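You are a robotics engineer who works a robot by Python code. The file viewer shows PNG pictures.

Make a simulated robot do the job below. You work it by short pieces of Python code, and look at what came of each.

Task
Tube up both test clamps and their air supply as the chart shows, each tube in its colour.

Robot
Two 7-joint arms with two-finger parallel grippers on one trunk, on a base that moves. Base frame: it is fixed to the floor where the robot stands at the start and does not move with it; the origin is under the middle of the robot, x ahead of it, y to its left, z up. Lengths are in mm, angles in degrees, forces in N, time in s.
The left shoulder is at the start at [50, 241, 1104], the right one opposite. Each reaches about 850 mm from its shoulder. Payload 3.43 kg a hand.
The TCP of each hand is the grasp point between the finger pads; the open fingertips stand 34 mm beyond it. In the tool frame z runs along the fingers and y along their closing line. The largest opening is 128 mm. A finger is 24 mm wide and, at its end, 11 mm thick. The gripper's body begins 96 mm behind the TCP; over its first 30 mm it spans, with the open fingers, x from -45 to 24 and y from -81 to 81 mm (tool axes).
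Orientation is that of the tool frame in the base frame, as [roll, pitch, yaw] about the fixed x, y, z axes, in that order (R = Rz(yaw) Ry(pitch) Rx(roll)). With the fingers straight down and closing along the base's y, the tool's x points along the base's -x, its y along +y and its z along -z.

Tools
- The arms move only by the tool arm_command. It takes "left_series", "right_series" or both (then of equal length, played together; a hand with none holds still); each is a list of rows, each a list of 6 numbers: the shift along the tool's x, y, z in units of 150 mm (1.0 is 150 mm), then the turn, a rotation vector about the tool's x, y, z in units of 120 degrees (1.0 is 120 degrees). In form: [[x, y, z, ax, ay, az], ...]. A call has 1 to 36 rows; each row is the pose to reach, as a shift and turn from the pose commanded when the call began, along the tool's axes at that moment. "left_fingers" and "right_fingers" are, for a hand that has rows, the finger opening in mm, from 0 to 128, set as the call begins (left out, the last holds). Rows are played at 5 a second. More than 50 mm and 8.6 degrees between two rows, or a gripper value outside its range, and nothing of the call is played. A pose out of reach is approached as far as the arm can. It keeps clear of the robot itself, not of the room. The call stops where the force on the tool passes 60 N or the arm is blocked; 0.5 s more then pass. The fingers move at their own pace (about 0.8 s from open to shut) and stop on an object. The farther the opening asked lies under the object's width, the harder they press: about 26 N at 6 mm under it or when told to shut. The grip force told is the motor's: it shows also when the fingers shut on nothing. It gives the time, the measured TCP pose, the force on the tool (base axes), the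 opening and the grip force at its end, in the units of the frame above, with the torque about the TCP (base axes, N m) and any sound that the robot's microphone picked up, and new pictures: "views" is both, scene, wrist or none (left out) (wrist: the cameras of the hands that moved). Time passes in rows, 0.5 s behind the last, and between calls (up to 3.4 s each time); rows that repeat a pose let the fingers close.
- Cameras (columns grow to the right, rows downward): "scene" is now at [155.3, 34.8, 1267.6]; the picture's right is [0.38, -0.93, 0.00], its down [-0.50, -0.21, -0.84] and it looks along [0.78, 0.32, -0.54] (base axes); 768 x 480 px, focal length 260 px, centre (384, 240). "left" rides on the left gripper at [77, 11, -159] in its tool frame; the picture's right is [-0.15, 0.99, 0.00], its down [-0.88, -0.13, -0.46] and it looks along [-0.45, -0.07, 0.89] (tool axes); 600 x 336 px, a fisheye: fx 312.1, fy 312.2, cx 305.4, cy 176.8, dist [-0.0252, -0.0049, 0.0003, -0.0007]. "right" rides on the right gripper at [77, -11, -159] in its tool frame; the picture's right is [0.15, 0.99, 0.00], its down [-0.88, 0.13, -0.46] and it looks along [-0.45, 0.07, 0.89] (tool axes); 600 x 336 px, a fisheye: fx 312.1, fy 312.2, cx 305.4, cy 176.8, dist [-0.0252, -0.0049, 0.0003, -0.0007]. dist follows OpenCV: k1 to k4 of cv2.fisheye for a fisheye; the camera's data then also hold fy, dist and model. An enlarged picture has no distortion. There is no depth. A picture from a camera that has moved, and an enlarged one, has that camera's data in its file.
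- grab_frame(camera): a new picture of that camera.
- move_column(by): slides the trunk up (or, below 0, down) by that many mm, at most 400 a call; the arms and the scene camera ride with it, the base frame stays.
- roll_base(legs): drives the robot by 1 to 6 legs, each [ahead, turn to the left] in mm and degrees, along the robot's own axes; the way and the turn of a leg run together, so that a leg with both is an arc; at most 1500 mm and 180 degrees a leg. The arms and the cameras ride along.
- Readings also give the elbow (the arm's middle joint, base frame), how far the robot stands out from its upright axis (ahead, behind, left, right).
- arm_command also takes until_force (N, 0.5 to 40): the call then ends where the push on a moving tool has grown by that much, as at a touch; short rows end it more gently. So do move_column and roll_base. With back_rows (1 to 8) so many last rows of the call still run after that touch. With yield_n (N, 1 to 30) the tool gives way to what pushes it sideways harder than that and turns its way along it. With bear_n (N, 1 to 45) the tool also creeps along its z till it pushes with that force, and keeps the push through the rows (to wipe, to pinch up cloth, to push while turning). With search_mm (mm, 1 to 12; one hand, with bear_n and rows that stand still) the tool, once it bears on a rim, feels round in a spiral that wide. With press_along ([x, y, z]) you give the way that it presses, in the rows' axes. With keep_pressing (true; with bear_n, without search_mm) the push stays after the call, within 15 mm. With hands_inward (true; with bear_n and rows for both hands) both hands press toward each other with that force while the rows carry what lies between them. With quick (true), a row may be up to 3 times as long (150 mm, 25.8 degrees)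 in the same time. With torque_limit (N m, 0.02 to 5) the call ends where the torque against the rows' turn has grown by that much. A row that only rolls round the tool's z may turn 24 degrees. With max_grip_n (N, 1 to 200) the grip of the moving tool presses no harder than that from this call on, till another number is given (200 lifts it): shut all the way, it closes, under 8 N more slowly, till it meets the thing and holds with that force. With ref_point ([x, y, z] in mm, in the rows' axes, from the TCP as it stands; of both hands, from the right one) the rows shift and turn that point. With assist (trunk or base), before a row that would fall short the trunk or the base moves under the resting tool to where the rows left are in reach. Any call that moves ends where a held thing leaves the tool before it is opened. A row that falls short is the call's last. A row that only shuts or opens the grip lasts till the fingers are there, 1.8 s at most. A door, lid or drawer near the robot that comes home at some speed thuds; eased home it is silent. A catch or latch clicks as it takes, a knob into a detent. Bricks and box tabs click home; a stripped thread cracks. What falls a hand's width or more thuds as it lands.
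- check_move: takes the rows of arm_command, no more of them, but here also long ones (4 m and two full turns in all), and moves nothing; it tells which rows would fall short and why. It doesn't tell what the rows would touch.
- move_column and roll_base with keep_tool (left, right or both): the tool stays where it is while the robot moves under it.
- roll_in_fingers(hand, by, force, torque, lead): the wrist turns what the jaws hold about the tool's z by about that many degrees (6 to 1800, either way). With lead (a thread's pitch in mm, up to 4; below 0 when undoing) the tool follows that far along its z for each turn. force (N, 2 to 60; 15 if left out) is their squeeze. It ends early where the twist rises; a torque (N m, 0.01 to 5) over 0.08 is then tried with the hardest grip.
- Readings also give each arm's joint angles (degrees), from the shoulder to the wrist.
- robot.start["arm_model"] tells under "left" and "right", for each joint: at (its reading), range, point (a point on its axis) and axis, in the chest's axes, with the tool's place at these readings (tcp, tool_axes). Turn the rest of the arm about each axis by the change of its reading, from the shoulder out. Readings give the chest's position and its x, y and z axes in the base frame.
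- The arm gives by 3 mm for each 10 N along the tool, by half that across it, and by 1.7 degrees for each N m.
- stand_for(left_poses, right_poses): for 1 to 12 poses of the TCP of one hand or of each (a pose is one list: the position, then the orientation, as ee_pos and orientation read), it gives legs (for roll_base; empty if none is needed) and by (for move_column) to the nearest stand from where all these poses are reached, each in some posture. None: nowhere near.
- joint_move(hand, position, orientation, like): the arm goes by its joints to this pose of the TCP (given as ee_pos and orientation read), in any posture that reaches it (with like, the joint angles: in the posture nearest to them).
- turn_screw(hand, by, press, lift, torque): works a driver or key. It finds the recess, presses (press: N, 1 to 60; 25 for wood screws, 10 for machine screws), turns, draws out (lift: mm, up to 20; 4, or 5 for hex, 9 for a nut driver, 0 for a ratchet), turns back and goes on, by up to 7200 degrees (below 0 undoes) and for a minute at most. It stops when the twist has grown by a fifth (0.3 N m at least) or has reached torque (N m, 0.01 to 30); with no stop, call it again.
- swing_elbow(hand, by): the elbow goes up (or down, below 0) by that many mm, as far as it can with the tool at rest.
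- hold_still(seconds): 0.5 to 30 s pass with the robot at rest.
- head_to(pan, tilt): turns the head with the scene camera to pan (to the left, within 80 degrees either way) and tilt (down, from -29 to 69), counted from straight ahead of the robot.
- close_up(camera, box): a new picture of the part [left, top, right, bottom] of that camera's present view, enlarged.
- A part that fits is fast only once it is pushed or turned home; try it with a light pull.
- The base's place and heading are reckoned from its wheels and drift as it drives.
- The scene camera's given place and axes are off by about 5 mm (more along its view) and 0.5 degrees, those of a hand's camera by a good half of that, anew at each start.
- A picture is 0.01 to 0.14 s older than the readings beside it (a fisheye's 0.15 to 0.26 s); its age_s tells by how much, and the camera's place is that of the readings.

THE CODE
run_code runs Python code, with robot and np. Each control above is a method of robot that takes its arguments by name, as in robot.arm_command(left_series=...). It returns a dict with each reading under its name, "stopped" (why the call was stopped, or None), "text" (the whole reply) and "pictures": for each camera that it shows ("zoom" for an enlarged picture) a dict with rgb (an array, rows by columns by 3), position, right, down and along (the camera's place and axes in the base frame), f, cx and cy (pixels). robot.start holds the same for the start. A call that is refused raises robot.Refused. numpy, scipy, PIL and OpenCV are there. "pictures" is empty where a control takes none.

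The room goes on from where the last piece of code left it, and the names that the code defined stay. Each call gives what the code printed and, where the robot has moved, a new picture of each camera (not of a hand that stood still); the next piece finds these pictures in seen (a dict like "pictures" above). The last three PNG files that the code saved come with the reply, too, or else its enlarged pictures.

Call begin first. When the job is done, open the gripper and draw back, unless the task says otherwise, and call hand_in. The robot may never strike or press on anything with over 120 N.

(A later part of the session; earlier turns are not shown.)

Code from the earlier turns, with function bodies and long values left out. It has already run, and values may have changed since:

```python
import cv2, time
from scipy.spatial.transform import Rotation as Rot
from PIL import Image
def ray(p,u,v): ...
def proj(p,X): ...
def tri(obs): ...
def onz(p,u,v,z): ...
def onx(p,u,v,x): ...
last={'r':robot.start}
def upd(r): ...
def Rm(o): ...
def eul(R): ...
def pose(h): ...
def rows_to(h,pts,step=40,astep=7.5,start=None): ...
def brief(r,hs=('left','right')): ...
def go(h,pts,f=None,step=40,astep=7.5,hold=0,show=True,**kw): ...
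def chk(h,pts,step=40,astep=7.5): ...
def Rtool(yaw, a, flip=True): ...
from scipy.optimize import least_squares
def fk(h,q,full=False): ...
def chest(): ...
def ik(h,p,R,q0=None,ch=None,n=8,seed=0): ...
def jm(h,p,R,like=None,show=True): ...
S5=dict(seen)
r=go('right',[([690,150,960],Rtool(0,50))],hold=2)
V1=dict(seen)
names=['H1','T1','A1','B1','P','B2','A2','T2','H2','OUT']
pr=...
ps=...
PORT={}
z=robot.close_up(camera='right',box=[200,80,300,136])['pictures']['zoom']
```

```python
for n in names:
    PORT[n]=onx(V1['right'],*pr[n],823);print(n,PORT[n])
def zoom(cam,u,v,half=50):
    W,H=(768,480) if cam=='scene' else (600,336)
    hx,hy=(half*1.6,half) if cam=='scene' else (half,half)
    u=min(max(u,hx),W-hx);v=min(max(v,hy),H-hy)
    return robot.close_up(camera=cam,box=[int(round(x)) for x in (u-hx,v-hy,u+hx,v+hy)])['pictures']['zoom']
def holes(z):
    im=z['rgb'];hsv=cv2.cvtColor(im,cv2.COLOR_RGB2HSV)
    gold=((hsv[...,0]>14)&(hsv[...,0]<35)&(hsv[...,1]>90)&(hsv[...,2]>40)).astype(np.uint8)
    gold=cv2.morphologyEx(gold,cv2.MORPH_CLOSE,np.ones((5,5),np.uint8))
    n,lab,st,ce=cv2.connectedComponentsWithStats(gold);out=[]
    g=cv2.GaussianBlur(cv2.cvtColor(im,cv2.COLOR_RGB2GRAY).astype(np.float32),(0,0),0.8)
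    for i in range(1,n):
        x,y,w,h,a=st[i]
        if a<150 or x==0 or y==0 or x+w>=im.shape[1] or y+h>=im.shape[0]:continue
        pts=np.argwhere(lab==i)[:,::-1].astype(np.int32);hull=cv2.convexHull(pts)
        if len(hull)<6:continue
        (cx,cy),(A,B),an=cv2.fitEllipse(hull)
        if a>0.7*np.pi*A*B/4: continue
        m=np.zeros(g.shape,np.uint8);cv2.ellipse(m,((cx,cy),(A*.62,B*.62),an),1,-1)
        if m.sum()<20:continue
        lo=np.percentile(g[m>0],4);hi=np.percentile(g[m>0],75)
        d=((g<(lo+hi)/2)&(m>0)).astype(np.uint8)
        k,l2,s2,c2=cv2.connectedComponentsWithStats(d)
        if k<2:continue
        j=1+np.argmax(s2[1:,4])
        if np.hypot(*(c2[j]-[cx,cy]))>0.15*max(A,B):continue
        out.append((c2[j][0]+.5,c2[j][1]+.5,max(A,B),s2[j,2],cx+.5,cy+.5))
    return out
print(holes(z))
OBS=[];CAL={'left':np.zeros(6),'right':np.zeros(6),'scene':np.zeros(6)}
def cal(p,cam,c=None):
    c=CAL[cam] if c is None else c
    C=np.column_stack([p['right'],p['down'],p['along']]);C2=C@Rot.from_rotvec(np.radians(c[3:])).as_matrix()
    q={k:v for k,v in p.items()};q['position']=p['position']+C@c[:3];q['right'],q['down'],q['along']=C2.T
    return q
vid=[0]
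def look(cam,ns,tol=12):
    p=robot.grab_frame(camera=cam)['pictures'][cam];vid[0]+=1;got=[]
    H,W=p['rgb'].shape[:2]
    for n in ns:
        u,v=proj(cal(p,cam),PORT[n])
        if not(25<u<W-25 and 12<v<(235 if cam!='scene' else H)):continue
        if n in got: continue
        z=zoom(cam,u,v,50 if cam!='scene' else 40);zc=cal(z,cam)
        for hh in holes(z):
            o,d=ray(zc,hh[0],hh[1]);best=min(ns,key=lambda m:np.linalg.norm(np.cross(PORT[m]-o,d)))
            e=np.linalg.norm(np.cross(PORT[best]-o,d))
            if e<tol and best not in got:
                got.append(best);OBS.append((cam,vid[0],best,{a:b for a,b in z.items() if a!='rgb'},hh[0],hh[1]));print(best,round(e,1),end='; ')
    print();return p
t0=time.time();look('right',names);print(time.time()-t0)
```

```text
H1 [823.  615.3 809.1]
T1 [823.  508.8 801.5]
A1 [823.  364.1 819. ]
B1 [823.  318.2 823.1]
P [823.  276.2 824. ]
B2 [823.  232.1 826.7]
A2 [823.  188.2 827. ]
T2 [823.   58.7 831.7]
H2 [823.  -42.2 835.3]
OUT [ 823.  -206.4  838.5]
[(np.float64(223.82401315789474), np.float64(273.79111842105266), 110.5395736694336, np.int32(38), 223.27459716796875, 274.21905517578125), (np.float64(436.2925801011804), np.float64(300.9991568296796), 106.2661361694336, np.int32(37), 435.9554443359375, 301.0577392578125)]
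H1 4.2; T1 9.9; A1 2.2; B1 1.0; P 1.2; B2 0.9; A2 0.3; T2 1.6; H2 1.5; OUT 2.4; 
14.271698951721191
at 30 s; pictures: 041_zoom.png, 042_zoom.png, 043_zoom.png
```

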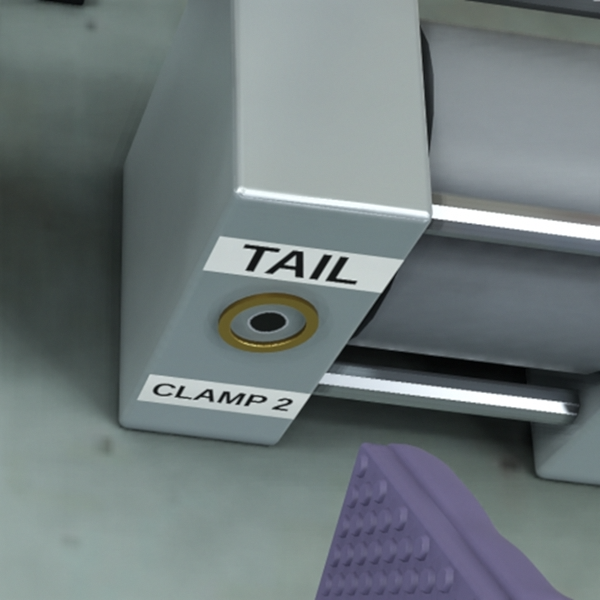

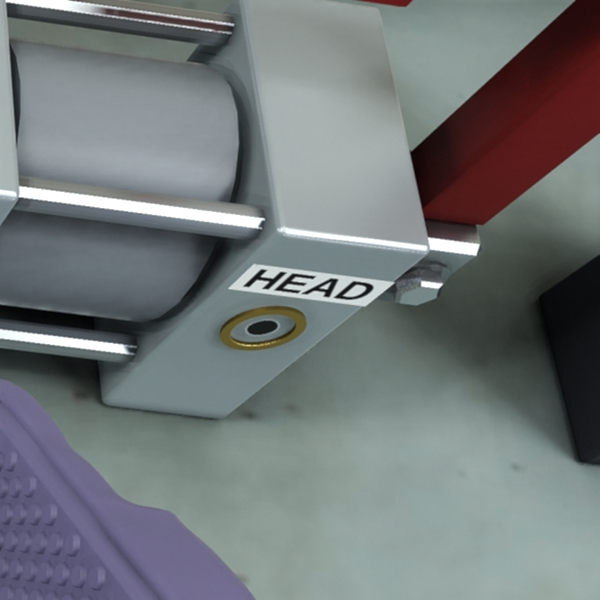

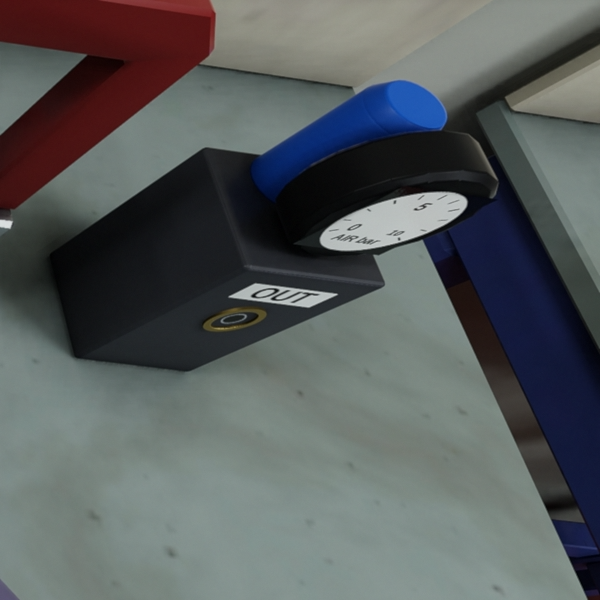

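```python
def fit(verbose=True):
    cams=sorted({o[0] for o in OBS});ns=[n for n in names if any(o[2]==n for o in OBS)]
    def unpack(x):
        return {c:x[6*i:6*i+6] for i,c in enumerate(cams)},{n:x[6*len(cams)+3*i:6*len(cams)+3*i+3] for i,n in enumerate(ns)}
    def res(x,raw=False):
        cs,ps=unpack(x);r=[]
        for cam,vi,n,z,u,v in OBS:
            q=cal(z,cam,cs[cam]);o,d=ray(q,u,v);e=(ps[n]-o)-d*((ps[n]-o)@d)
            r.append(e if raw else e/(0.5 if cam!='scene' else 1.5))
        if raw:return np.array(r)
        for c in cams:r.append(cs[c]/(np.array([3,3,4,.3,.3,.3])*(1.7 if c=='scene' else 1)))
        for n in ns:r.append((ps[n]-PORT[n])/100)
        return np.concatenate(r)
    x0=np.concatenate([CAL[c] for c in cams]+[PORT[n] for n in ns])
    o=least_squares(res,x0,loss='soft_l1');cs,ps=unpack(o.x)
    CAL.update({k:v.copy() for k,v in cs.items()});PORT.update({k:v.copy() for k,v in ps.items()})
    if verbose:
        e=res(o.x,True)
        for c in cams:print(c,[round(float(a),2) for a in CAL[c]])
        for n in ns:print(n,PORT[n],sum(o[2]==n for o in OBS))
        for vi in sorted({o[1] for o in OBS}):
            m=[i for i,o in enumerate(OBS) if o[1]==vi];print('view',vi,OBS[m[0]][0],len(m),e[m].mean(0),round(float(np.linalg.norm(e[m],axis=1).max()),1))
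for i,n in enumerate(names): PORT[n]=onz(V1['right'],*pr[n],845);print(n,PORT[n])
r=go('right',[([700,20,930],Rtool(0,65))],hold=3);look('right',names[2:])
fit()
```

```text
H1 [799.3 563.5 845. ]
T1 [795.  461.9 845. ]
A1 [805.3 346.7 845. ]
B1 [807.9 306.7 845. ]
P [808.5 268.2 845. ]
B2 [810.2 227.8 845. ]
A2 [810.4 186.6 845. ]
T2 [813.6  63.3 845. ]
H2 [816.  -35.4 845. ]
OUT [ 818.3 -198.   845. ]
t 31.4 stopped: None | sound: []
  right [701.4, 18.4, 924.6] [-179.1, -65.1, -0.3] F [0.4, -1.2, 0.4] T [-0.03, -0.03, 0.01] w 128.0 g 0.0 q [100.0, 40.0, -117.6, 120.0, -164.1, 70.6, 106.5] el [411.9, -250.5, 1137.9]
A1 3.0; B1 1.4; P 1.9; B2 0.9; A2 1.3; T2 3.1; H2 0.1; OUT 2.0; 
right [0.11, -0.46, -2.32, 0.07, -0.17, -0.04]
H1 [800.6 566.8 850.8] 1
T1 [801.4 464.9 852.7] 1
A1 [807.8 349.7 847.4] 2
B1 [808.1 308.9 847.9] 2
P [808.2 268.1 848.8] 2
B2 [808.6 227.7 849.1] 2
A2 [809.  187.5 849.4] 2
T2 [811.2  67.1 849.7] 2
H2 [813.7 -33.8 849.1] 2
OUT [ 817.4 -198.7  847.2] 2
view 1 right 10 [ 0. -0.  0.] 0.2
view 2 right 8 [-0.  0. -0.] 0.2
at 31 s; pictures: scene, right, 048_zoom.png, 049_zoom.png, 050_zoom.png
```

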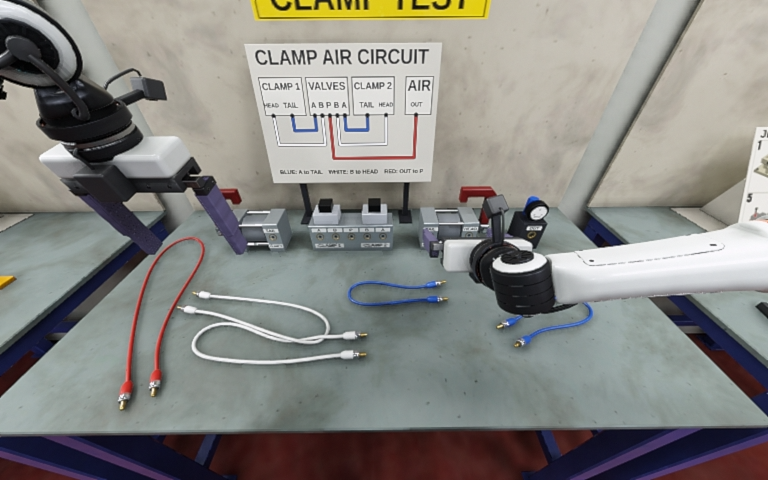

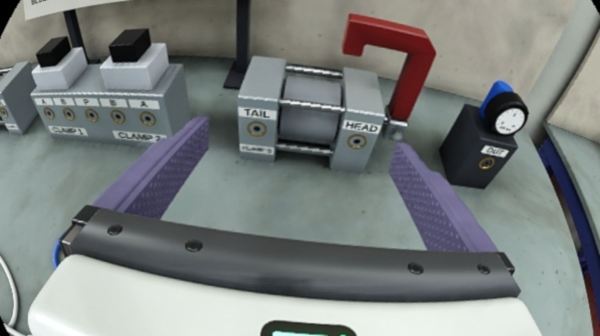

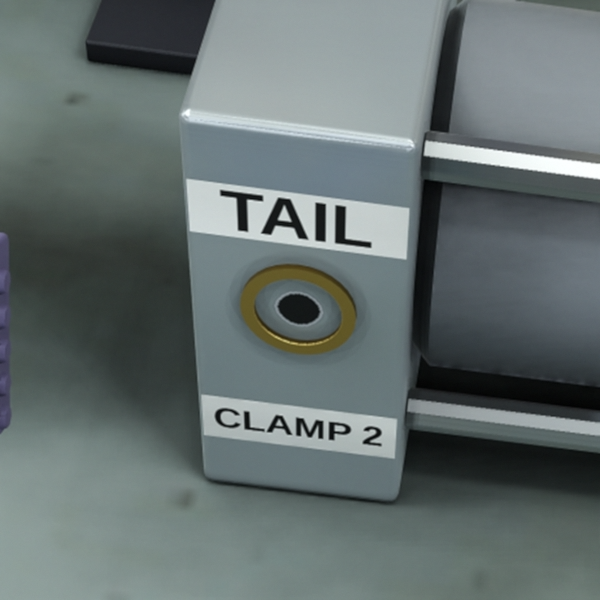

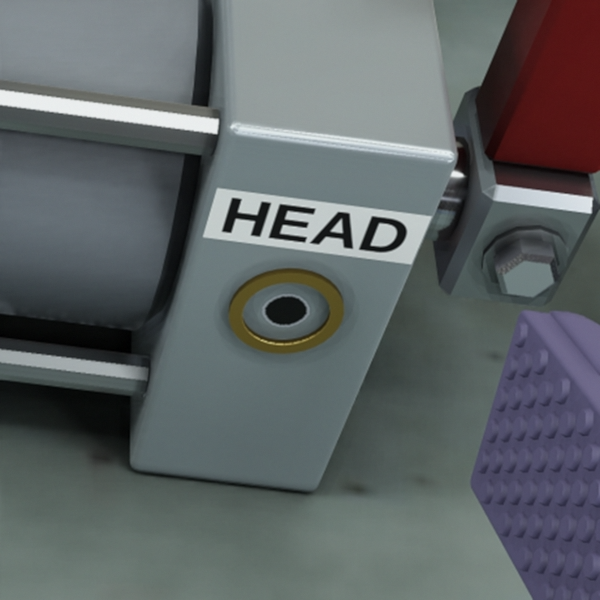

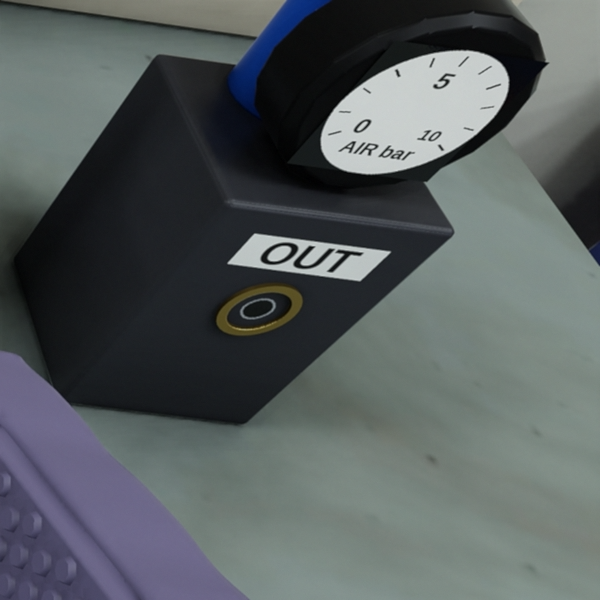

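```python
def still(s=0.6):
    return upd(robot.hold_still(seconds=s))
for p,yaw,a in [([740,-150,930],0,45),([740,-80,920],-25,45),([735,40,910],35,45),([745,200,900],15,45)]:
    r=go('right',[(p,Rtool(yaw,a))]);r=still(1.0);brief(r,('right',));look('right',names)
fit()
```

```text
t 33.0 stopped: None | sound: []
  right [740.6, -146.7, 934.9] [179.8, -45.4, -0.1] F [0.4, -0.6, -0.5] T [-0.02, 0.0, 0.0] w 128.0 g 0.0 q [113.8, 57.7, -121.8, 102.5, -119.5, 46.2, 60.3] el [334.8, -315.4, 1168.3]
t 34.0 stopped: None | sound: []
  right [740.5, -146.3, 934.6] [179.7, -45.4, 0.0] F [0.4, 0.0, -0.3] T [-0.01, -0.02, 0.02] w 128.0 g 0.1 q [113.8, 57.7, -121.8, 102.6, -119.7, 46.4, 60.6] el [334.8, -315.4, 1168.3]
P 2.6; B2 2.4; A2 2.4; T2 2.5; H2 3.3; OUT 5.7; 
t 35.2 stopped: None | sound: []
  right [741.4, -80.8, 920.0] [180.0, -44.9, -25.1] F [-0.3, 0.1, 0.3] T [0.0, -0.01, -0.01] w 128.0 g 0.0 q [108.7, 36.8, -118.3, 99.0, -124.8, 71.0, 97.4] el [417.3, -237.9, 1176.8]
t 36.2 stopped: None | sound: []
  right [741.2, -81.0, 920.3] [180.0, -44.8, -24.8] F [-0.9, 0.1, 1.2] T [0.02, -0.03, 0.0] w 128.0 g 0.0 q [108.8, 37.0, -118.3, 99.1, -124.8, 70.8, 97.2] el [415.5, -239.2, 1177.1]
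A2 2.4; B2 2.4; T2 2.4; H2 1.9; OUT 3.0; 
t 38.1 stopped: None | sound: []
  right [734.4, 43.2, 908.7] [-179.8, -44.9, 34.7] F [-0.7, -0.1, -0.4] T [0.0, 0.0, -0.03] w 128.0 g 0.0 q [109.4, 41.4, -122.0, 97.9, -100.4, 27.8, 31.4] el [402.1, -257.6, 1175.4]
t 39.1 stopped: None | sound: []
  right [734.2, 43.1, 908.9] [-179.9, -44.9, 34.8] F [-0.3, -0.5, 0.0] T [-0.03, 0.01, -0.01] w 128.0 g 0.1 q [109.4, 41.5, -121.9, 98.0, -100.6, 27.9, 31.6] el [402.1, -257.6, 1175.4]
P 3.8; B2 3.7; A2 3.7; T2 3.7; 
t 40.5 stopped: None | sound: []
  right [743.0, 197.3, 900.2] [179.6, -44.9, 14.8] F [-0.1, -0.6, -0.7] T [-0.01, 0.02, -0.04] w 128.0 g 0.1 q [102.2, 10.9, -113.3, 86.8, -123.9, 52.5, 80.2] el [471.5, -105.3, 1164.3]
t 41.5 stopped: None | sound: []
  right [742.8, 197.4, 900.1] [179.8, -45.1, 15.0] F [0.1, -0.5, 0.0] T [0.02, -0.02, 0.02] w 128.0 g 0.1 q [102.2, 11.0, -113.3, 86.9, -124.0, 52.4, 80.2] el [471.4, -105.9, 1163.3]
H1 1.8; T1 1.5; A1 1.2; B1 1.1; P 0.9; B2 0.9; A2 1.0; T2 1.2; H2 1.4; 
right [2.76, 2.3, -4.1, -0.2, -0.12, 0.34]
H1 [807.5 580.9 838.9] 2
T1 [807.7 474.6 840.5] 2
A1 [804.5 344.6 848.5] 3
B1 [804.7 304.2 848.8] 3
P [804.5 263.7 849.7] 5
B2 [804.9 223.6 849.8] 6
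A2 [805.1 183.6 849.9] 6
T2 [806.2  63.5 850.3] 6
H2 [807.  -36.5 850.5] 5
OUT [ 807.1 -196.5  851.1] 4
view 1 right 10 [ 0.1 -0.2 -0.1] 0.8
view 2 right 8 [-0.   0.2  0.1] 0.6
view 3 right 6 [ 0.2 -0.1 -0. ] 0.4
view 4 right 5 [-0.2  0.1  0.1] 0.6
view 5 right 4 [-0.1 -0.2 -0.2] 0.4
view 6 right 9 [0.  0.1 0.1] 0.4
at 41 s; pictures: scene, right, 080_zoom.png, 081_zoom.png, 082_zoom.png
```

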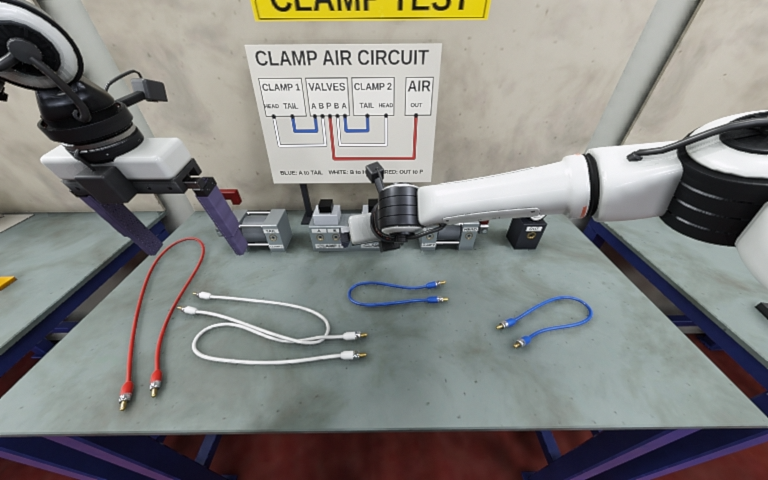

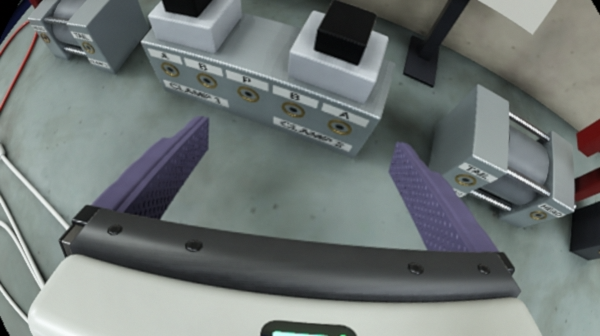

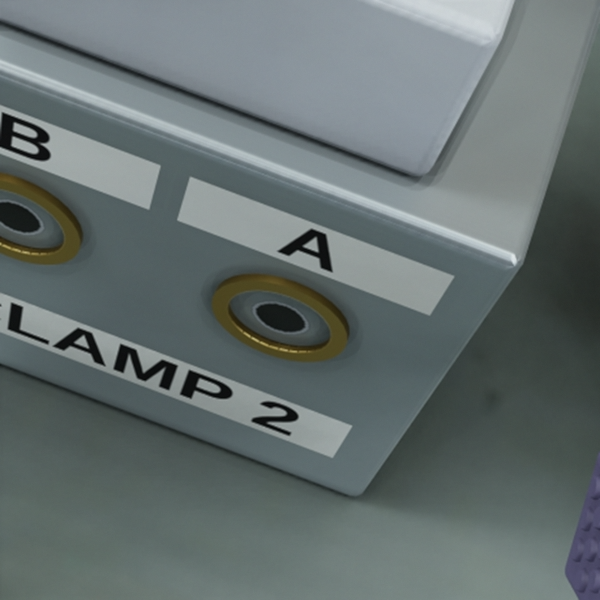

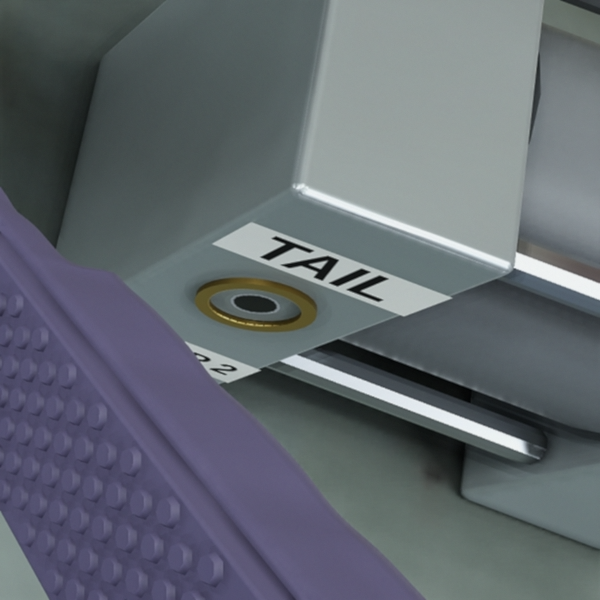

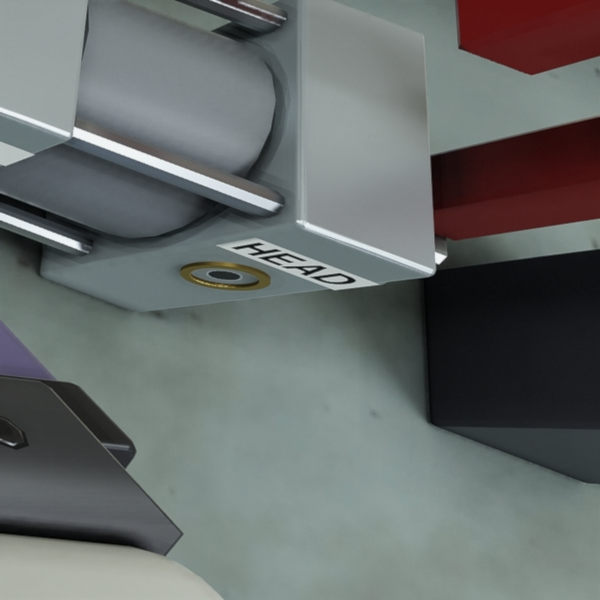

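```python
r=go('right',[([680,100,960],Rtool(10,40)),([600,-130,1000],Rtool(0,20))])
for p,yaw,a in [([690,480,950],0,55),([740,560,925],0,45),([740,460,920],25,45),([735,370,910],-35,45),([740,250,900],-10,45),([720,330,960],0,35)]:
    r=go('left',[(p,Rtool(yaw,a))],show=False);r=still(1.0);brief(r,('left',));look('left',names[:8],tol=15)
fit()
```

```text
t 44.1 stopped: None | sound: []
  right [600.9, -129.5, 999.6] [-179.9, -19.9, 0.1] F [-0.3, 0.2, -0.3] T [0.03, 0.01, -0.02] w 128.0 g 0.1 q [127.8, 62.5, -113.6, 111.3, -84.9, 79.8, 46.4] el [298.2, -330.8, 1192.5]
t 47.0 stopped: None | sound: []
  left [688.6, 479.5, 950.0] [-179.6, -54.9, -0.3] F [0.7, -0.1, 0.0] T [0.0, -0.01, 0.0] w 128.1 g 0.1 q [100.7, 69.7, -105.1, 121.9, -140.9, 55.8, 71.3] el [293.3, 702.0, 1118.5]
T1 13.7; B1 3.2; A1 3.7; A2 1.8; B2 2.1; P 2.2; 
t 49.1 stopped: None | sound: []
  left [741.2, 560.6, 925.4] [179.7, -45.4, 0.3] F [-0.3, -0.1, -0.9] T [-0.01, -0.02, -0.02] w 128.1 g 0.2 q [100.8, 67.2, -105.1, 98.6, -116.4, 47.2, 44.1] el [306.3, 695.7, 1122.1]
P 0.1; B1 1.3; A1 2.0; 
t 51.3 stopped: None | sound: []
  left [739.6, 460.4, 919.4] [-179.7, -44.8, 24.7] F [0.6, 0.4, 0.4] T [-0.02, -0.02, -0.03] w 128.1 g 0.1 q [99.1, 44.7, -104.8, 100.7, -130.6, 76.3, 89.3] el [400.5, 620.0, 1136.5]
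H1 11.6; T1 11.0; A1 8.0; B1 1.9; P 0.8; B2 0.5; 
t 54.2 stopped: None | sound: []
  left [736.1, 369.2, 911.2] [-179.8, -45.2, -35.0] F [0.1, 0.6, -0.1] T [0.02, 0.0, 0.01] w 128.1 g 0.0 q [98.8, 53.3, -106.4, 97.6, -96.6, 35.7, 14.6] el [367.7, 656.8, 1126.4]
B1 3.0; A1 3.4; B2 1.9; P 2.0; A2 1.6; 
t 56.5 stopped: None | sound: []
  left [739.2, 249.5, 900.9] [-179.8, -45.1, -10.5] F [0.4, -0.6, 0.0] T [0.04, -0.03, 0.03] w 128.1 g 0.1 q [96.6, 28.1, -104.2, 98.2, -130.3, 59.9, 75.6] el [451.2, 544.0, 1129.1]
T1 3.8; H1 3.5; A1 2.5; B1 2.4; P 2.0; B2 1.7; A2 1.4; T2 0.6; 
t 58.5 stopped: None | sound: []
  left [721.6, 331.0, 958.5] [179.6, -34.5, 0.5] F [1.3, -0.6, -0.8] T [0.04, -0.01, 0.01] w 128.1 g 0.1 q [105.0, 36.1, -100.3, 98.2, -109.6, 71.3, 67.4] el [425.0, 581.7, 1165.4]
H1 9.4; T1 8.7; A1 3.3; P 1.9; B1 2.7; A2 1.0; B2 1.5; T2 0.2; 
left [-0.99, -0.46, -1.23, -0.3, -0.1, -0.07]
right [2.91, 2.7, -3.75, -0.13, -0.15, 0.37]
H1 [801.1 562.7 850.2] 5
T1 [802.2 462.9 850.3] 6
A1 [803.8 343.1 849.9] 9
B1 [804.  303.3 849.7] 9
P [804.4 263.3 849.8] 11
B2 [804.7 223.3 850. ] 11
A2 [805.1 183.4 850. ] 10
T2 [806.5  63.5 849.7] 8
H2 [807.  -36.6 850.2] 5
OUT [ 807.2 -196.7  850.7] 4
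view 1 right 10 [ 0.3 -0.4 -0.2] 1.7
view 2 right 8 [-0.1  0.3  0.1] 0.5
view 3 right 6 [ 0.  -0.1 -0.1] 0.4
view 4 right 5 [-0.2  0.2  0.1] 0.8
view 5 right 4 [-0.2 -0.2 -0.2] 0.4
view 6 right 9 [-0.   0.1  0.2] 0.9
view 7 left 6 [-0.1  0.3 -0.3] 0.7
view 8 left 3 [-0.2 -0.7  0.6] 1.0
view 9 left 6 [-0.   0.8 -0.4] 5.5
view 10 left 5 [ 0.  0. -0.] 0.1
view 11 left 8 [ 0.1 -0.2 -0. ] 0.4
view 12 left 8 [-0.   0.   0.2] 0.8
at 58 s; pictures: scene, right, left, 128_zoom.png, 129_zoom.png, 130_zoom.png
```

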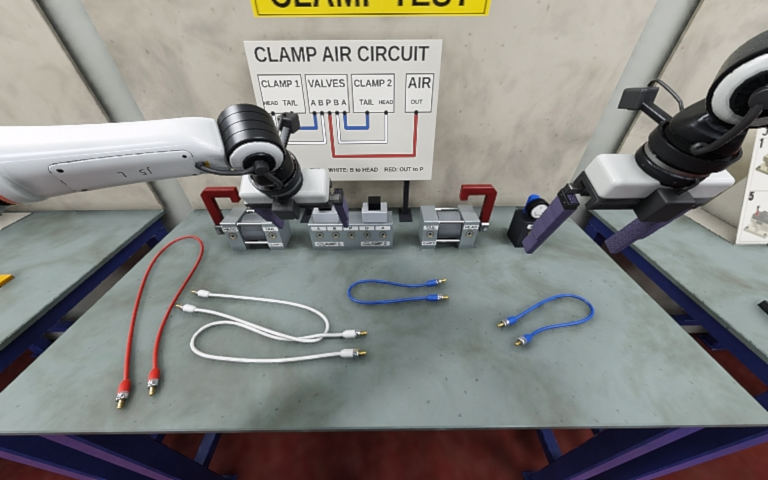

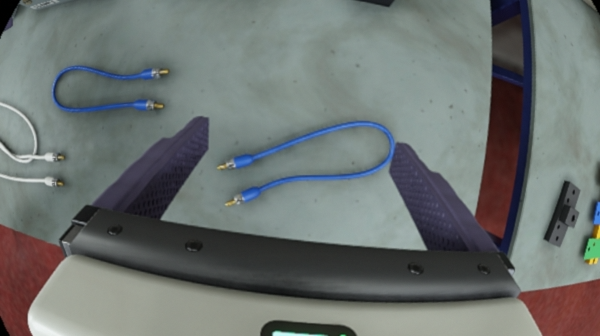

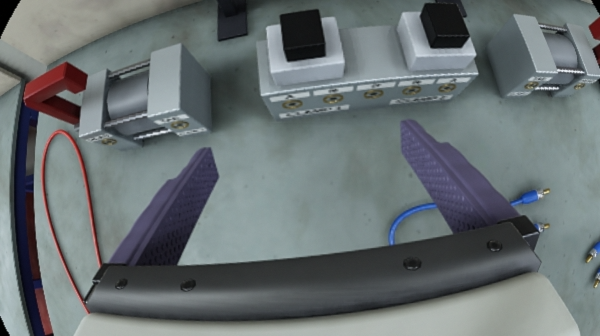

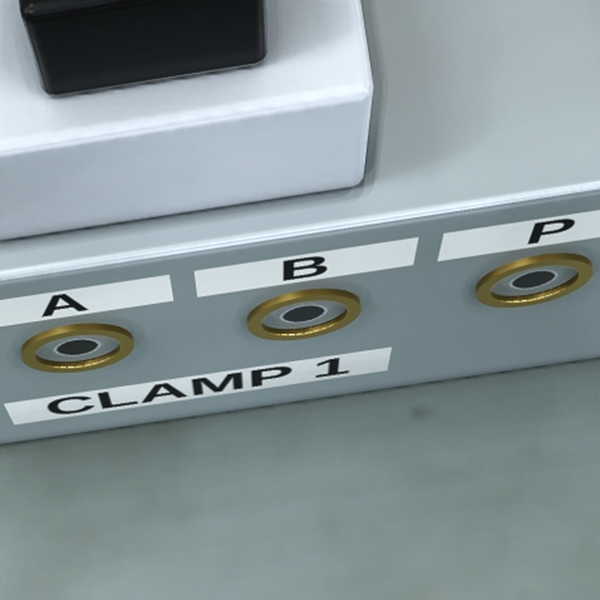

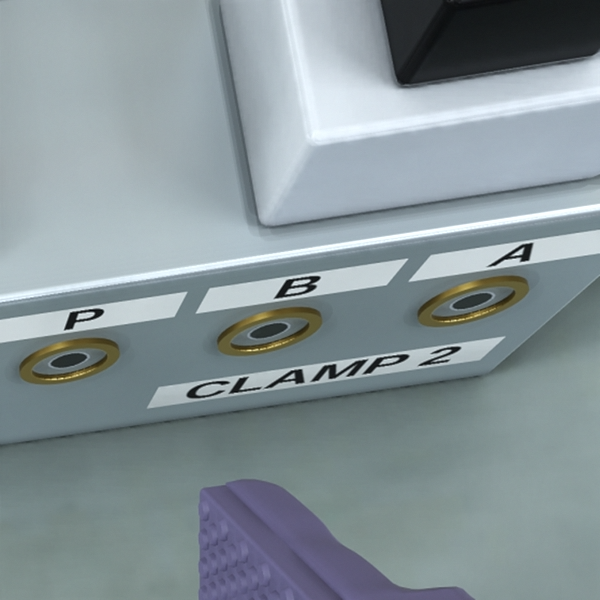

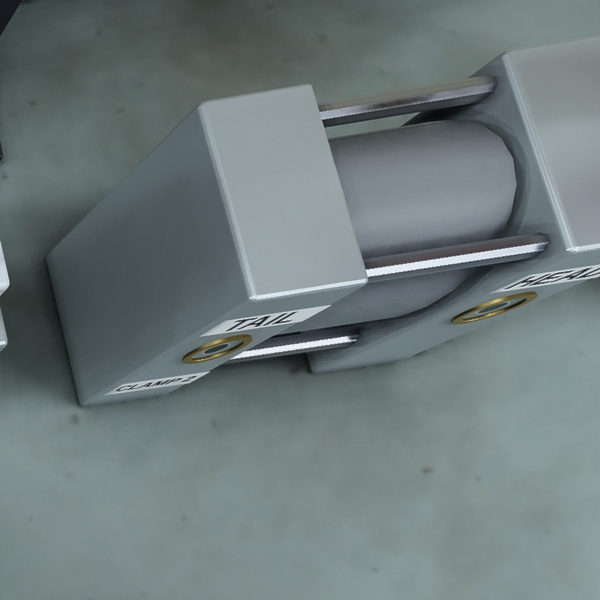

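```python
OBS[:]=[o for o in OBS if not(o[1]==9 and o[2]=='A1')]
fit(False)
r=go('left',[([600,450,1000],Rtool(0,25))])
pr_=cal(seen['right'],'right')
for n,u,v in [('a tip',217,168),('a rear',253,159),('b tip',225,205),('b rear',261,189)]:print(n,onz(pr_,u,v,808))
def tcp_for(G,R,d=28): return np.array(G,float)-d*R[:,2]
R=Rtool(110,25)
chk('right',[(tcp_for([560,-85,870],R),R)])
r=go('right',[(tcp_for([560,-85,870],R),R)],f=40,hold=3)
z=zoom('right',320,150,100)
```

```text
t 59.9 stopped: None | sound: []
  left [594.9, 449.7, 997.3] [-179.9, -25.4, -0.1] F [0.6, 1.9, 0.7] T [0.02, 0.01, -0.01] w 128.1 g 0.0 q [114.2, 63.2, -96.6, 119.0, -94.4, 83.7, 56.2] el [313.7, 684.1, 1162.3]
a tip [567.2 -36.9 808. ]
a rear [583.4 -80.  808. ]
b tip [522.7 -51.1 808. ]
b rear [548.5 -93.7 808. ]
every row is in reach
t 63.5 stopped: None | sound: []
  right [567.4, -99.3, 894.4] [179.8, -25.3, 110.4] F [0.1, 1.3, 0.1] T [0.02, 0.0, 0.0] w 39.9 g 0.1 q [105.0, 60.4, -109.4, 92.2, -57.6, 79.8, -84.1] el [332.2, -321.5, 1141.5]
at 64 s; pictures: scene, right, left, 135_zoom.png
```

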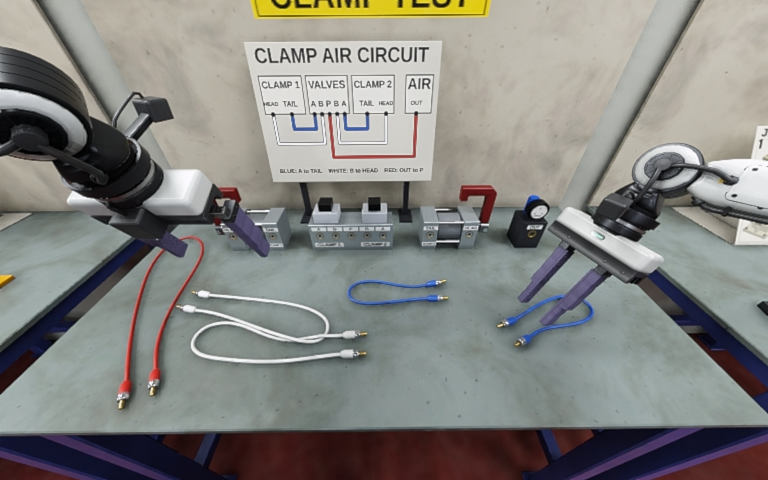

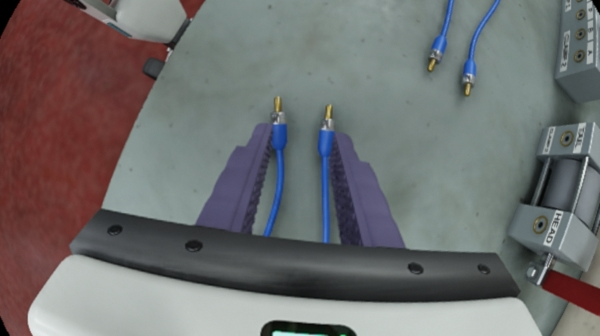

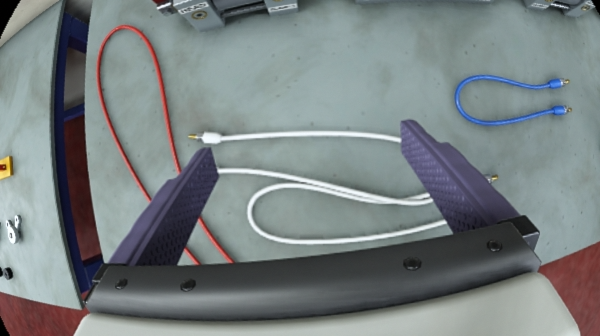

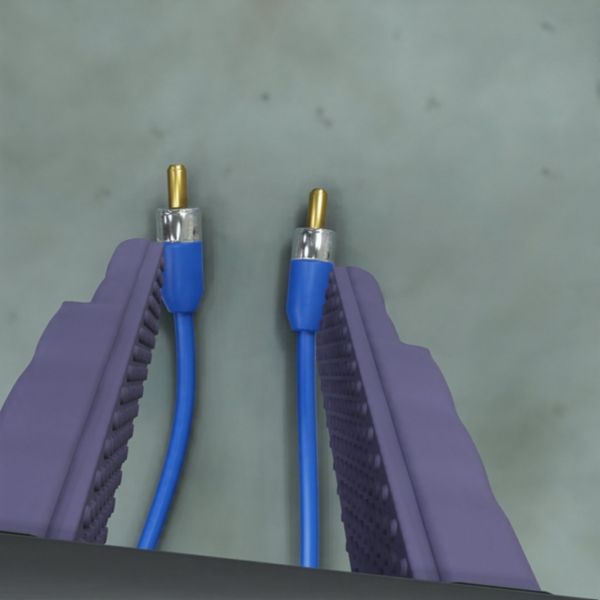

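```python
def fine(h,p,R,n=3,tol=0.5,show=True):
    for i in range(n):
        still(0.5);p0,R0=pose(h)
        e=np.linalg.norm(p0-p);ea=np.degrees(np.linalg.norm(Rot.from_matrix(R0.T@R).as_rotvec()))
        if e<tol and ea<0.4:break
        go(h,[(p,R)],show=False,hold=1)
    else: still(0.5)
    if show:brief(last['r'],(h,));print('   err',pose(h)[0]-p)
r=still(1.0);brief(r,('right',))
za=cal(zoom('right',303,125,50),'right')
R=Rtool(110,25)
p=tcp_for([530,20,830],R)
go('right',[(tcp_for([530,20,870],R),R),(p,R)]);fine('right',p,R)
r=go('right',[(p-[0,0,35],R)],step=3,until_force=3);print(r['text'])
```

```text
t 64.5 stopped: None | sound: []
  right [567.4, -99.4, 894.6] [179.7, -25.3, 110.3] F [-1.3, 0.8, -0.1] T [-0.01, -0.01, 0.01] w 39.9 g 0.0 q [105.0, 60.4, -109.4, 92.2, -57.6, 79.8, -84.0] el [332.2, -321.5, 1141.5]
t 65.8 stopped: None | sound: []
  right [532.7, 7.7, 855.0] [-179.9, -24.7, 110.2] F [0.0, -0.1, -0.1] T [-0.01, 0.03, 0.05] w 39.9 g 0.1 q [102.4, 52.5, -111.1, 105.7, -62.4, 65.8, -66.6] el [369.9, -301.2, 1135.2]
t 69.5 stopped: None | sound: []
  right [534.4, 9.2, 856.7] [179.9, -24.7, 110.1] F [-0.4, -0.2, 1.1] T [-0.01, -0.07, 0.01] w 39.9 g 0.1 q [102.3, 52.3, -110.9, 105.5, -62.4, 65.8, -66.5] el [362.8, -297.0, 1135.0]
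   err [0.4 0.3 1.3]
t 71.9 stopped: stopped in row 9 (right hand): the force on the tool changed by as much as was asked; the commanded pose now lies on the row's line, as far along as the tool got | sound: []
  right [533.7, 9.0, 835.7] [179.9, -24.7, 110.1] F [-0.7, -0.6, 1.6] T [-0.01, 0.01, -0.03] w 39.9 g 0.0 q [99.7, 52.0, -111.4, 105.1, -64.2, 63.8, -67.1] el [368.6, -298.7, 1125.9]
time: 71.9
left_ee_pos: [597.4, 447.2, 997.4]
left_orientation: [-179.8, -25.3, -0.1]
left_ft_force: [0.4, 0.1, 0.5]
left_torque: [0.02, 0.01, 0.01]
left_gripper_width: 128.1
left_grasp_force: 0.0
left_joint angles: [115.7, 62.7, -97.9, 118.5, -93.7, 83.5, 56.2]
left_elbow: [316.1, 683.9, 1165.2]
right_ee_pos: [533.7, 9.0, 835.7]
right_orientation: [179.9, -24.7, 110.1]
right_ft_force: [-0.7, -0.6, 1.6]
right_torque: [-0.01, 0.01, -0.03]
right_gripper_width: 39.9
right_grasp_force: 0.0
right_joint angles: [99.7, 52.0, -111.4, 105.1, -64.2, 63.8, -67.1]
right_elbow: [368.6, -298.7, 1125.9]
right joints allow a turn about the tool's z of: [250.0, -110.0]
trunk travel left (down, up): [-270.0, 131.0]
robot x, y, heading: [119.2, 177.7, -0.4]
stands out: [505.0, 280.0, 571.0, 544.0]
chest position: [119.7, 177.2, 1098.5]
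chest axes: [[1.0, -0.0034, 0.0001], [0.0034, 1.0, 0.0], [-0.0001, 0.0, 1.0]]
head pan, tilt: [0.1, 38.0]
stopped in row 9 (right hand): the force on the tool changed by as much as was asked; the commanded pose now lies on the row's line, as far along as the tool got
at 72 s; pictures: scene, right, 138_zoom.png
```

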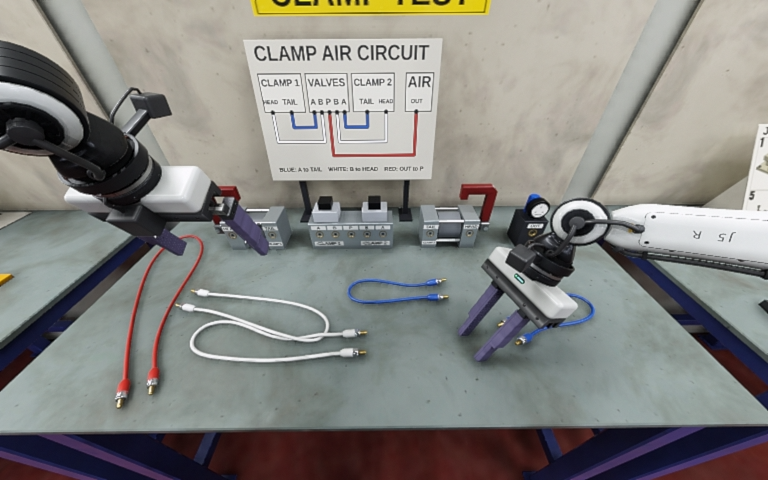

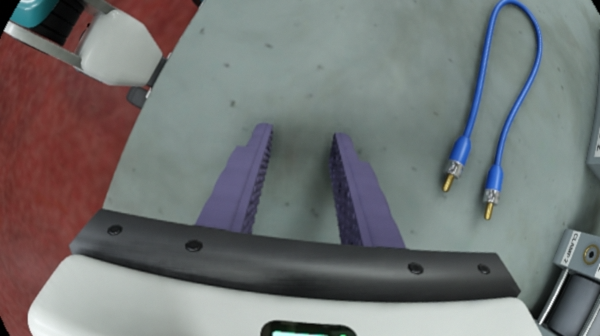

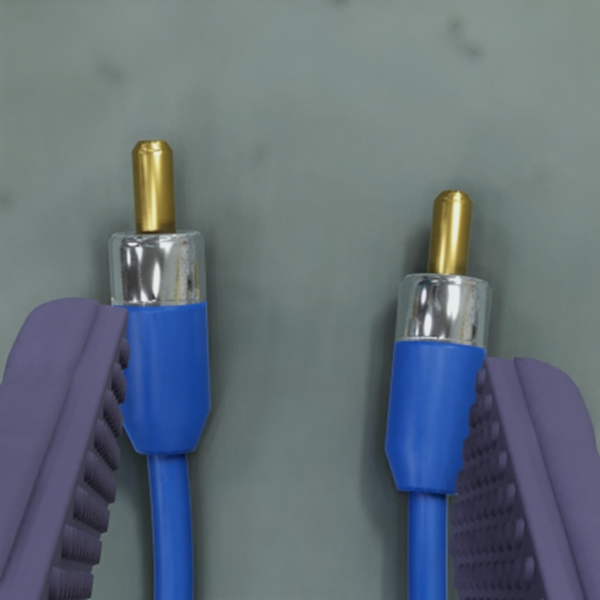

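```python
go('right',[(tcp_for([530,20,860],R),R)])
P_=lambda u,v,z=807:onz(za,u,v,z)
for nm,pts in [('b',dict(tip=(152,142),cf=(156,238),cb=(159,305),rear=(167,452),cl=(109,270),cr=(206,270),pl=(133,190),pr=(174,190),tl=(150,500),tr=(189,500))),('a',dict(tip=(453,192),cf=(446,279),cb=(441,345),rear=(427,492),cl=(397,310),cr=(490,315),pl=(430,235),pr=(470,237),tl=(409,540),tr=(446,540)))]:
    Q={k:P_(*v) for k,v in pts.items()};d=Q['tip']-Q['rear']
    print(nm,Q['tip'],Q['rear'],'yaw',np.degrees(np.arctan2(d[1],d[0])),[round(float(np.linalg.norm(Q[k]-Q['tip'])),1) for k in('cf','cb','rear')],[round(float(np.linalg.norm(Q[a]-Q[b])),1) for a,b in(('cl','cr'),('pl','pr'),('tl','tr'))])
```

```text
t 72.7 stopped: None | sound: []
  right [535.1, 13.3, 885.7] [-179.9, -25.4, 110.1] F [-0.3, -0.8, -0.2] T [0.0, 0.0, -0.02] w 39.9 g 0.0 q [103.9, 52.5, -107.7, 105.2, -60.3, 69.6, -65.3] el [366.3, -299.1, 1141.8]
b [525.4 -52.6 807. ] [548.4 -92.4 807. ] yaw 120.03696168917618 [14.2, 24.1, 46.0] [14.4, 6.1, 5.8]
a [568.5 -37.8 807. ] [585.9 -79.5 807. ] yaw 112.60610018260105 [13.0, 23.0, 45.2] [14.1, 6.1, 5.6]
at 73 s; pictures: scene, right
```

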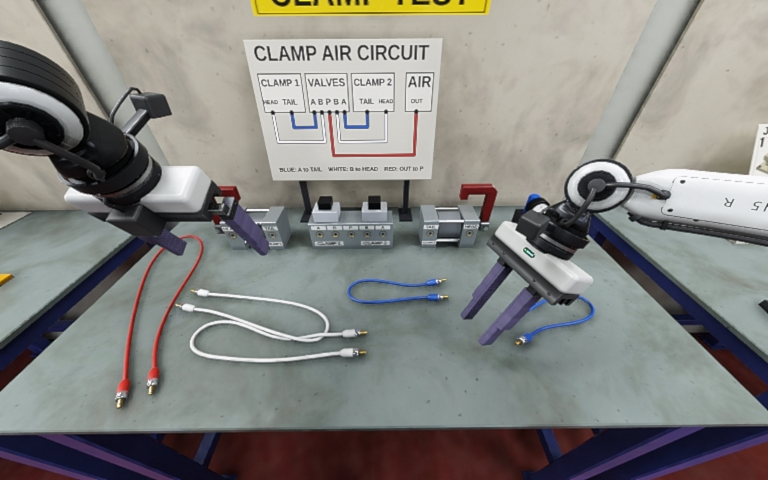

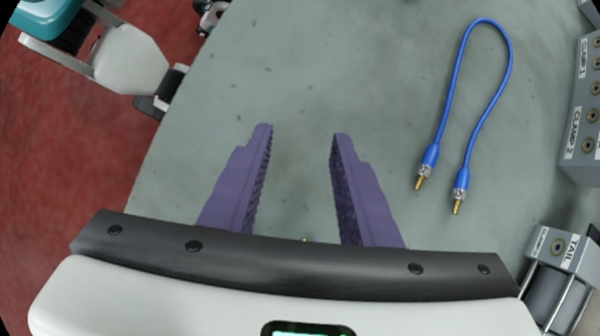

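```python
A=20.;YP=0.5
def U(yaw):return np.array([np.cos(np.radians(yaw)),np.sin(np.radians(yaw)),0])
def grasp_pose(tip,yaw,a=A,back=29.5,clear=0.6,z0=800):
    R=Rtool(yaw,a);c=np.array(tip,float)-back*U(yaw);c[2]=z0+clear+12*np.sin(np.radians(a))
    return c-34*R[:,2],R
for h,ns in(('left',['H1','T1','A1','B1','P','B2','A2']),('right',['B2','A2','T2','H2','OUT'])):
    for n in ns:
        p,R=grasp_pose(PORT[n]+14*U(YP),YP,z0=843)
        o=ik(h,p,R,q0=[95,40,-95,70,-100,65,40],n=0)[0];print(h,n,round(o[1],1),round(o[2]),o[3])
r=go('right',[([560,-150,960],Rtool(60,20))])
pc=cal(seen['right'],'right')
for n,u,v in [('d tip',417,192),('d rear',436,145),('c tip',455,215),('c rear',464,168)]:print(n,onz(pc,u,v,807))
tip=onz(pc,455,215,807)
p,R=grasp_pose(tip,-85);
chk('left',[(p+[0,0,90],R)])
```

```text
left H1 0.0 43 [ 89.7  46.3 -88.9  62.7 -96.7  71.6  18. ]
left T1 0.0 43 [ 91.5  38.8 -92.2  69.  -99.1  72.2  32.5]
left A1 0.0 42 [ 93.3  24.8 -95.5  67.  -99.6  72.9  45.1]
left B1 0.0 42 [ 93.6  19.1 -96.2  64.1 -99.5  73.2  48. ]
left P 0.0 36 [ 93.6  13.  -96.5  59.9 -99.3  73.6  49.9]
left B2 0.0 29 [ 93.3   6.2 -96.3  54.1 -99.2  74.   50.8]
left A2 0.0 22 [ 92.7  -1.3 -95.6  46.1 -99.4  74.6  50.3]
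right B2 0.0 9 [  91.2  -14.5  -93.3   29.  -100.1   74.7   44.6]
right A2 0.0 19 [ 92.3  -4.4 -95.   42.5 -99.4  74.5  48.3]
right T2 0.0 39 [ 93.4  16.4 -96.   61.6 -99.1  73.   46.7]
right H2 0.0 43 [ 92.5  29.7 -94.1  67.  -99.2  72.3  38.5]
right OUT 0.0 44 [ 89.8  43.7 -89.1  60.6 -96.3  71.4  17.1]
t 74.6 stopped: None | sound: []
  right [558.9, -153.8, 958.0] [179.8, -19.8, 60.2] F [-0.6, -0.4, -0.3] T [-0.01, 0.03, -0.02] w 39.9 g 0.0 q [117.6, 75.7, -107.0, 107.8, -71.3, 79.8, -29.0] el [251.8, -358.9, 1139.7]
d tip [641.6  41.9 807. ]
d rear [639.3  88.8 807. ]
c tip [689.6  41.  807. ]
c rear [677.   84.8 807. ]
every row is in reach
at 75 s; pictures: scene, right
```

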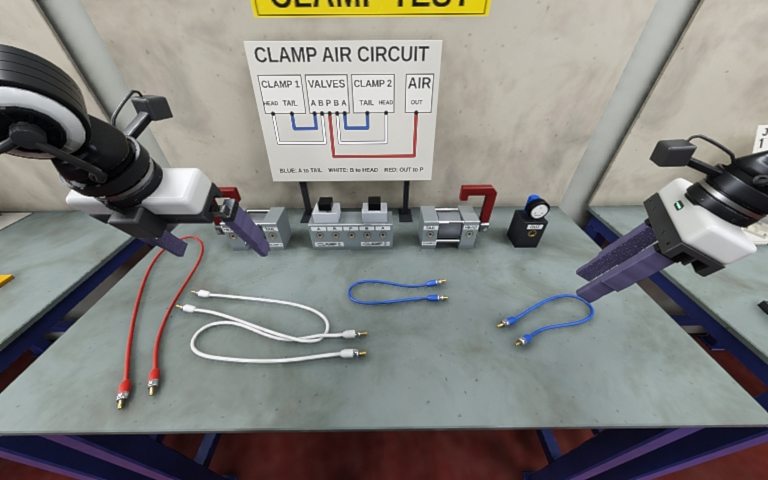

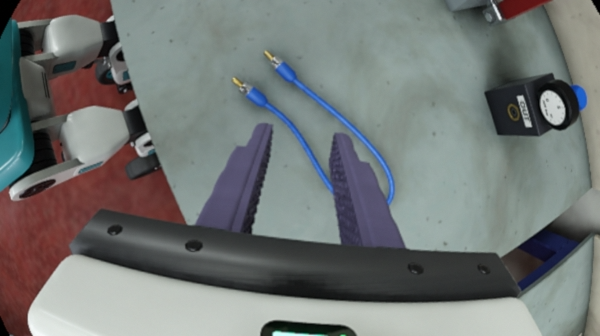

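```python
def projN(p,X):
    d=X-p['position'];w=d@p['along']
    return p['cx']+p['f']*(d@p['right'])/w,p['cy']+p.get('fy',p['f'])*(d@p['down'])/w
def rectify(z,org,ex,ey,xr=(-60,15),yr=(-20,20),s=10):
    # picture of the plane org + a*ex + b*ey ; ex to the right, ey up
    a=xr[0]+(np.arange(int((xr[1]-xr[0])*s))+.5)/s;b=yr[1]-(np.arange(int((yr[1]-yr[0])*s))+.5)/s
    X=org+a[None,:,None]*ex+b[:,None,None]*ey
    u,v=projN(z,X)
    im=cv2.remap(z['rgb'],(u-.5).astype(np.float32),(v-.5).astype(np.float32),cv2.INTER_CUBIC)
    return im,a,b
def annotate(im,xr=(-60,15),yr=(-20,20),s=10,plug=True):
    im=im.copy();f=lambda a,b:(int(round((a-xr[0])*s)),int(round((yr[1]-b)*s)))
    for a in range(int(np.ceil(xr[0]/5)*5),xr[1],5):
        cv2.line(im,f(a,yr[0]),f(a,yr[0]+1.2),(255,255,0),1)
        if a%10==0:cv2.putText(im,str(a),f(a-1,yr[0]+1.6),0,.4,(255,255,0),1)
    for b in range(int(np.ceil(yr[0]/5)*5),yr[1],5):
        cv2.line(im,f(xr[1],b),f(xr[1]-1.2,b),(255,255,0),1);cv2.putText(im,str(b),f(xr[1]-4.5,b-.4),0,.4,(255,255,0),1)
    if plug:
        o=[(0,2),(-1,3),(-14,3),(-14,7),(-24,7),(-24,-7),(-24,7),(-40,7),(-46,4.5),(-46,-4.5),(-40,-7),(-14,-7),(-14,-3),(-1,-3),(0,-2),(0,2)]
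        cv2.polylines(im,[np.array([f(*q) for q in o])],False,(0,255,0),1)
    return im
cnt=[0]
def save(im,nm='v'):
    cnt[0]+=1;Image.fromarray(im).save(f'{nm}{cnt[0]}.png')
def zoom_at(cam,X,half=50):
    p=cal(robot.grab_frame(camera=cam)['pictures'][cam],cam);u,v=proj(p,X)
    return cal(zoom(cam,u,v,half),cam)
def pin_fit(z,tip,ex,ey,win=9):
    im,a,b=rectify(z,tip,ex,ey,(-25,win+3),(-win-3,win+3));hsv=cv2.cvtColor(im,cv2.COLOR_RGB2HSV)
    g=((hsv[...,0]>12)&(hsv[...,0]<36)&(hsv[...,1]>70)&(hsv[...,2]>25)).astype(np.uint8)
    g=cv2.morphologyEx(g,cv2.MORPH_CLOSE,np.ones((9,9),np.uint8));g=cv2.morphologyEx(g,cv2.MORPH_OPEN,np.ones((5,5),np.uint8))
    n,lab,st,ce=cv2.connectedComponentsWithStats(g)
    if n<2:return None
    j=1+np.argmax(st[1:,4]);pts=np.argwhere(lab==j)[:,::-1].astype(np.int32)
    m=np.zeros_like(g);cv2.fillConvexPoly(m,cv2.convexHull(pts),1);ii,jj=np.nonzero(m);Pp=np.c_[a[jj],b[ii]]
    am=Pp[:,0].max();sel=(Pp[:,0]>am-11)&(Pp[:,0]<am-2);k=np.polyfit(Pp[sel,0],Pp[sel,1],1)
    return am,np.polyval(k,am),np.degrees(np.arctan(k[0])),sel.sum()/100/9
def view_plug(cam,tip,yaw,z=None,auto=True):
    tip=np.array(tip,float)
    if z is None:z=zoom_at(cam,tip-20*U(yaw))
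    if auto:
        for i in range(2):
            f=pin_fit(z,tip,U(yaw),U(yaw+90))
            if f is None:print('no pin');break
            tip=tip+f[0]*U(yaw)+f[1]*U(yaw+90);yaw=yaw+f[2]
    save(annotate(rectify(z,tip,U(yaw),U(yaw+90))[0]));print('tip',tip,'yaw',round(yaw,1));return tip,yaw,z
tip=np.array([689.6,41,807]);yaw=-74
p,R=grasp_pose(tip,yaw)
go('left',[(p+[0,0,100],R),(p+[0,0,40],R)],f=34);still(1)
tip,yaw,z=view_plug('left',tip,yaw)
```

```text
t 77.5 stopped: None | sound: []
  left [676.9, 83.6, 876.8] [-179.9, -19.9, -74.2] F [0.0, 0.0, -0.5] T [0.05, -0.01, 0.01] w 34.4 g 0.1 q [91.7, 1.8, -92.7, 60.1, -81.7, 69.2, -16.7] el [479.3, 404.3, 1106.9]
tip [684.3  40.5 807. ] yaw -83.1
at 78 s; pictures: scene, left, v1.png
```

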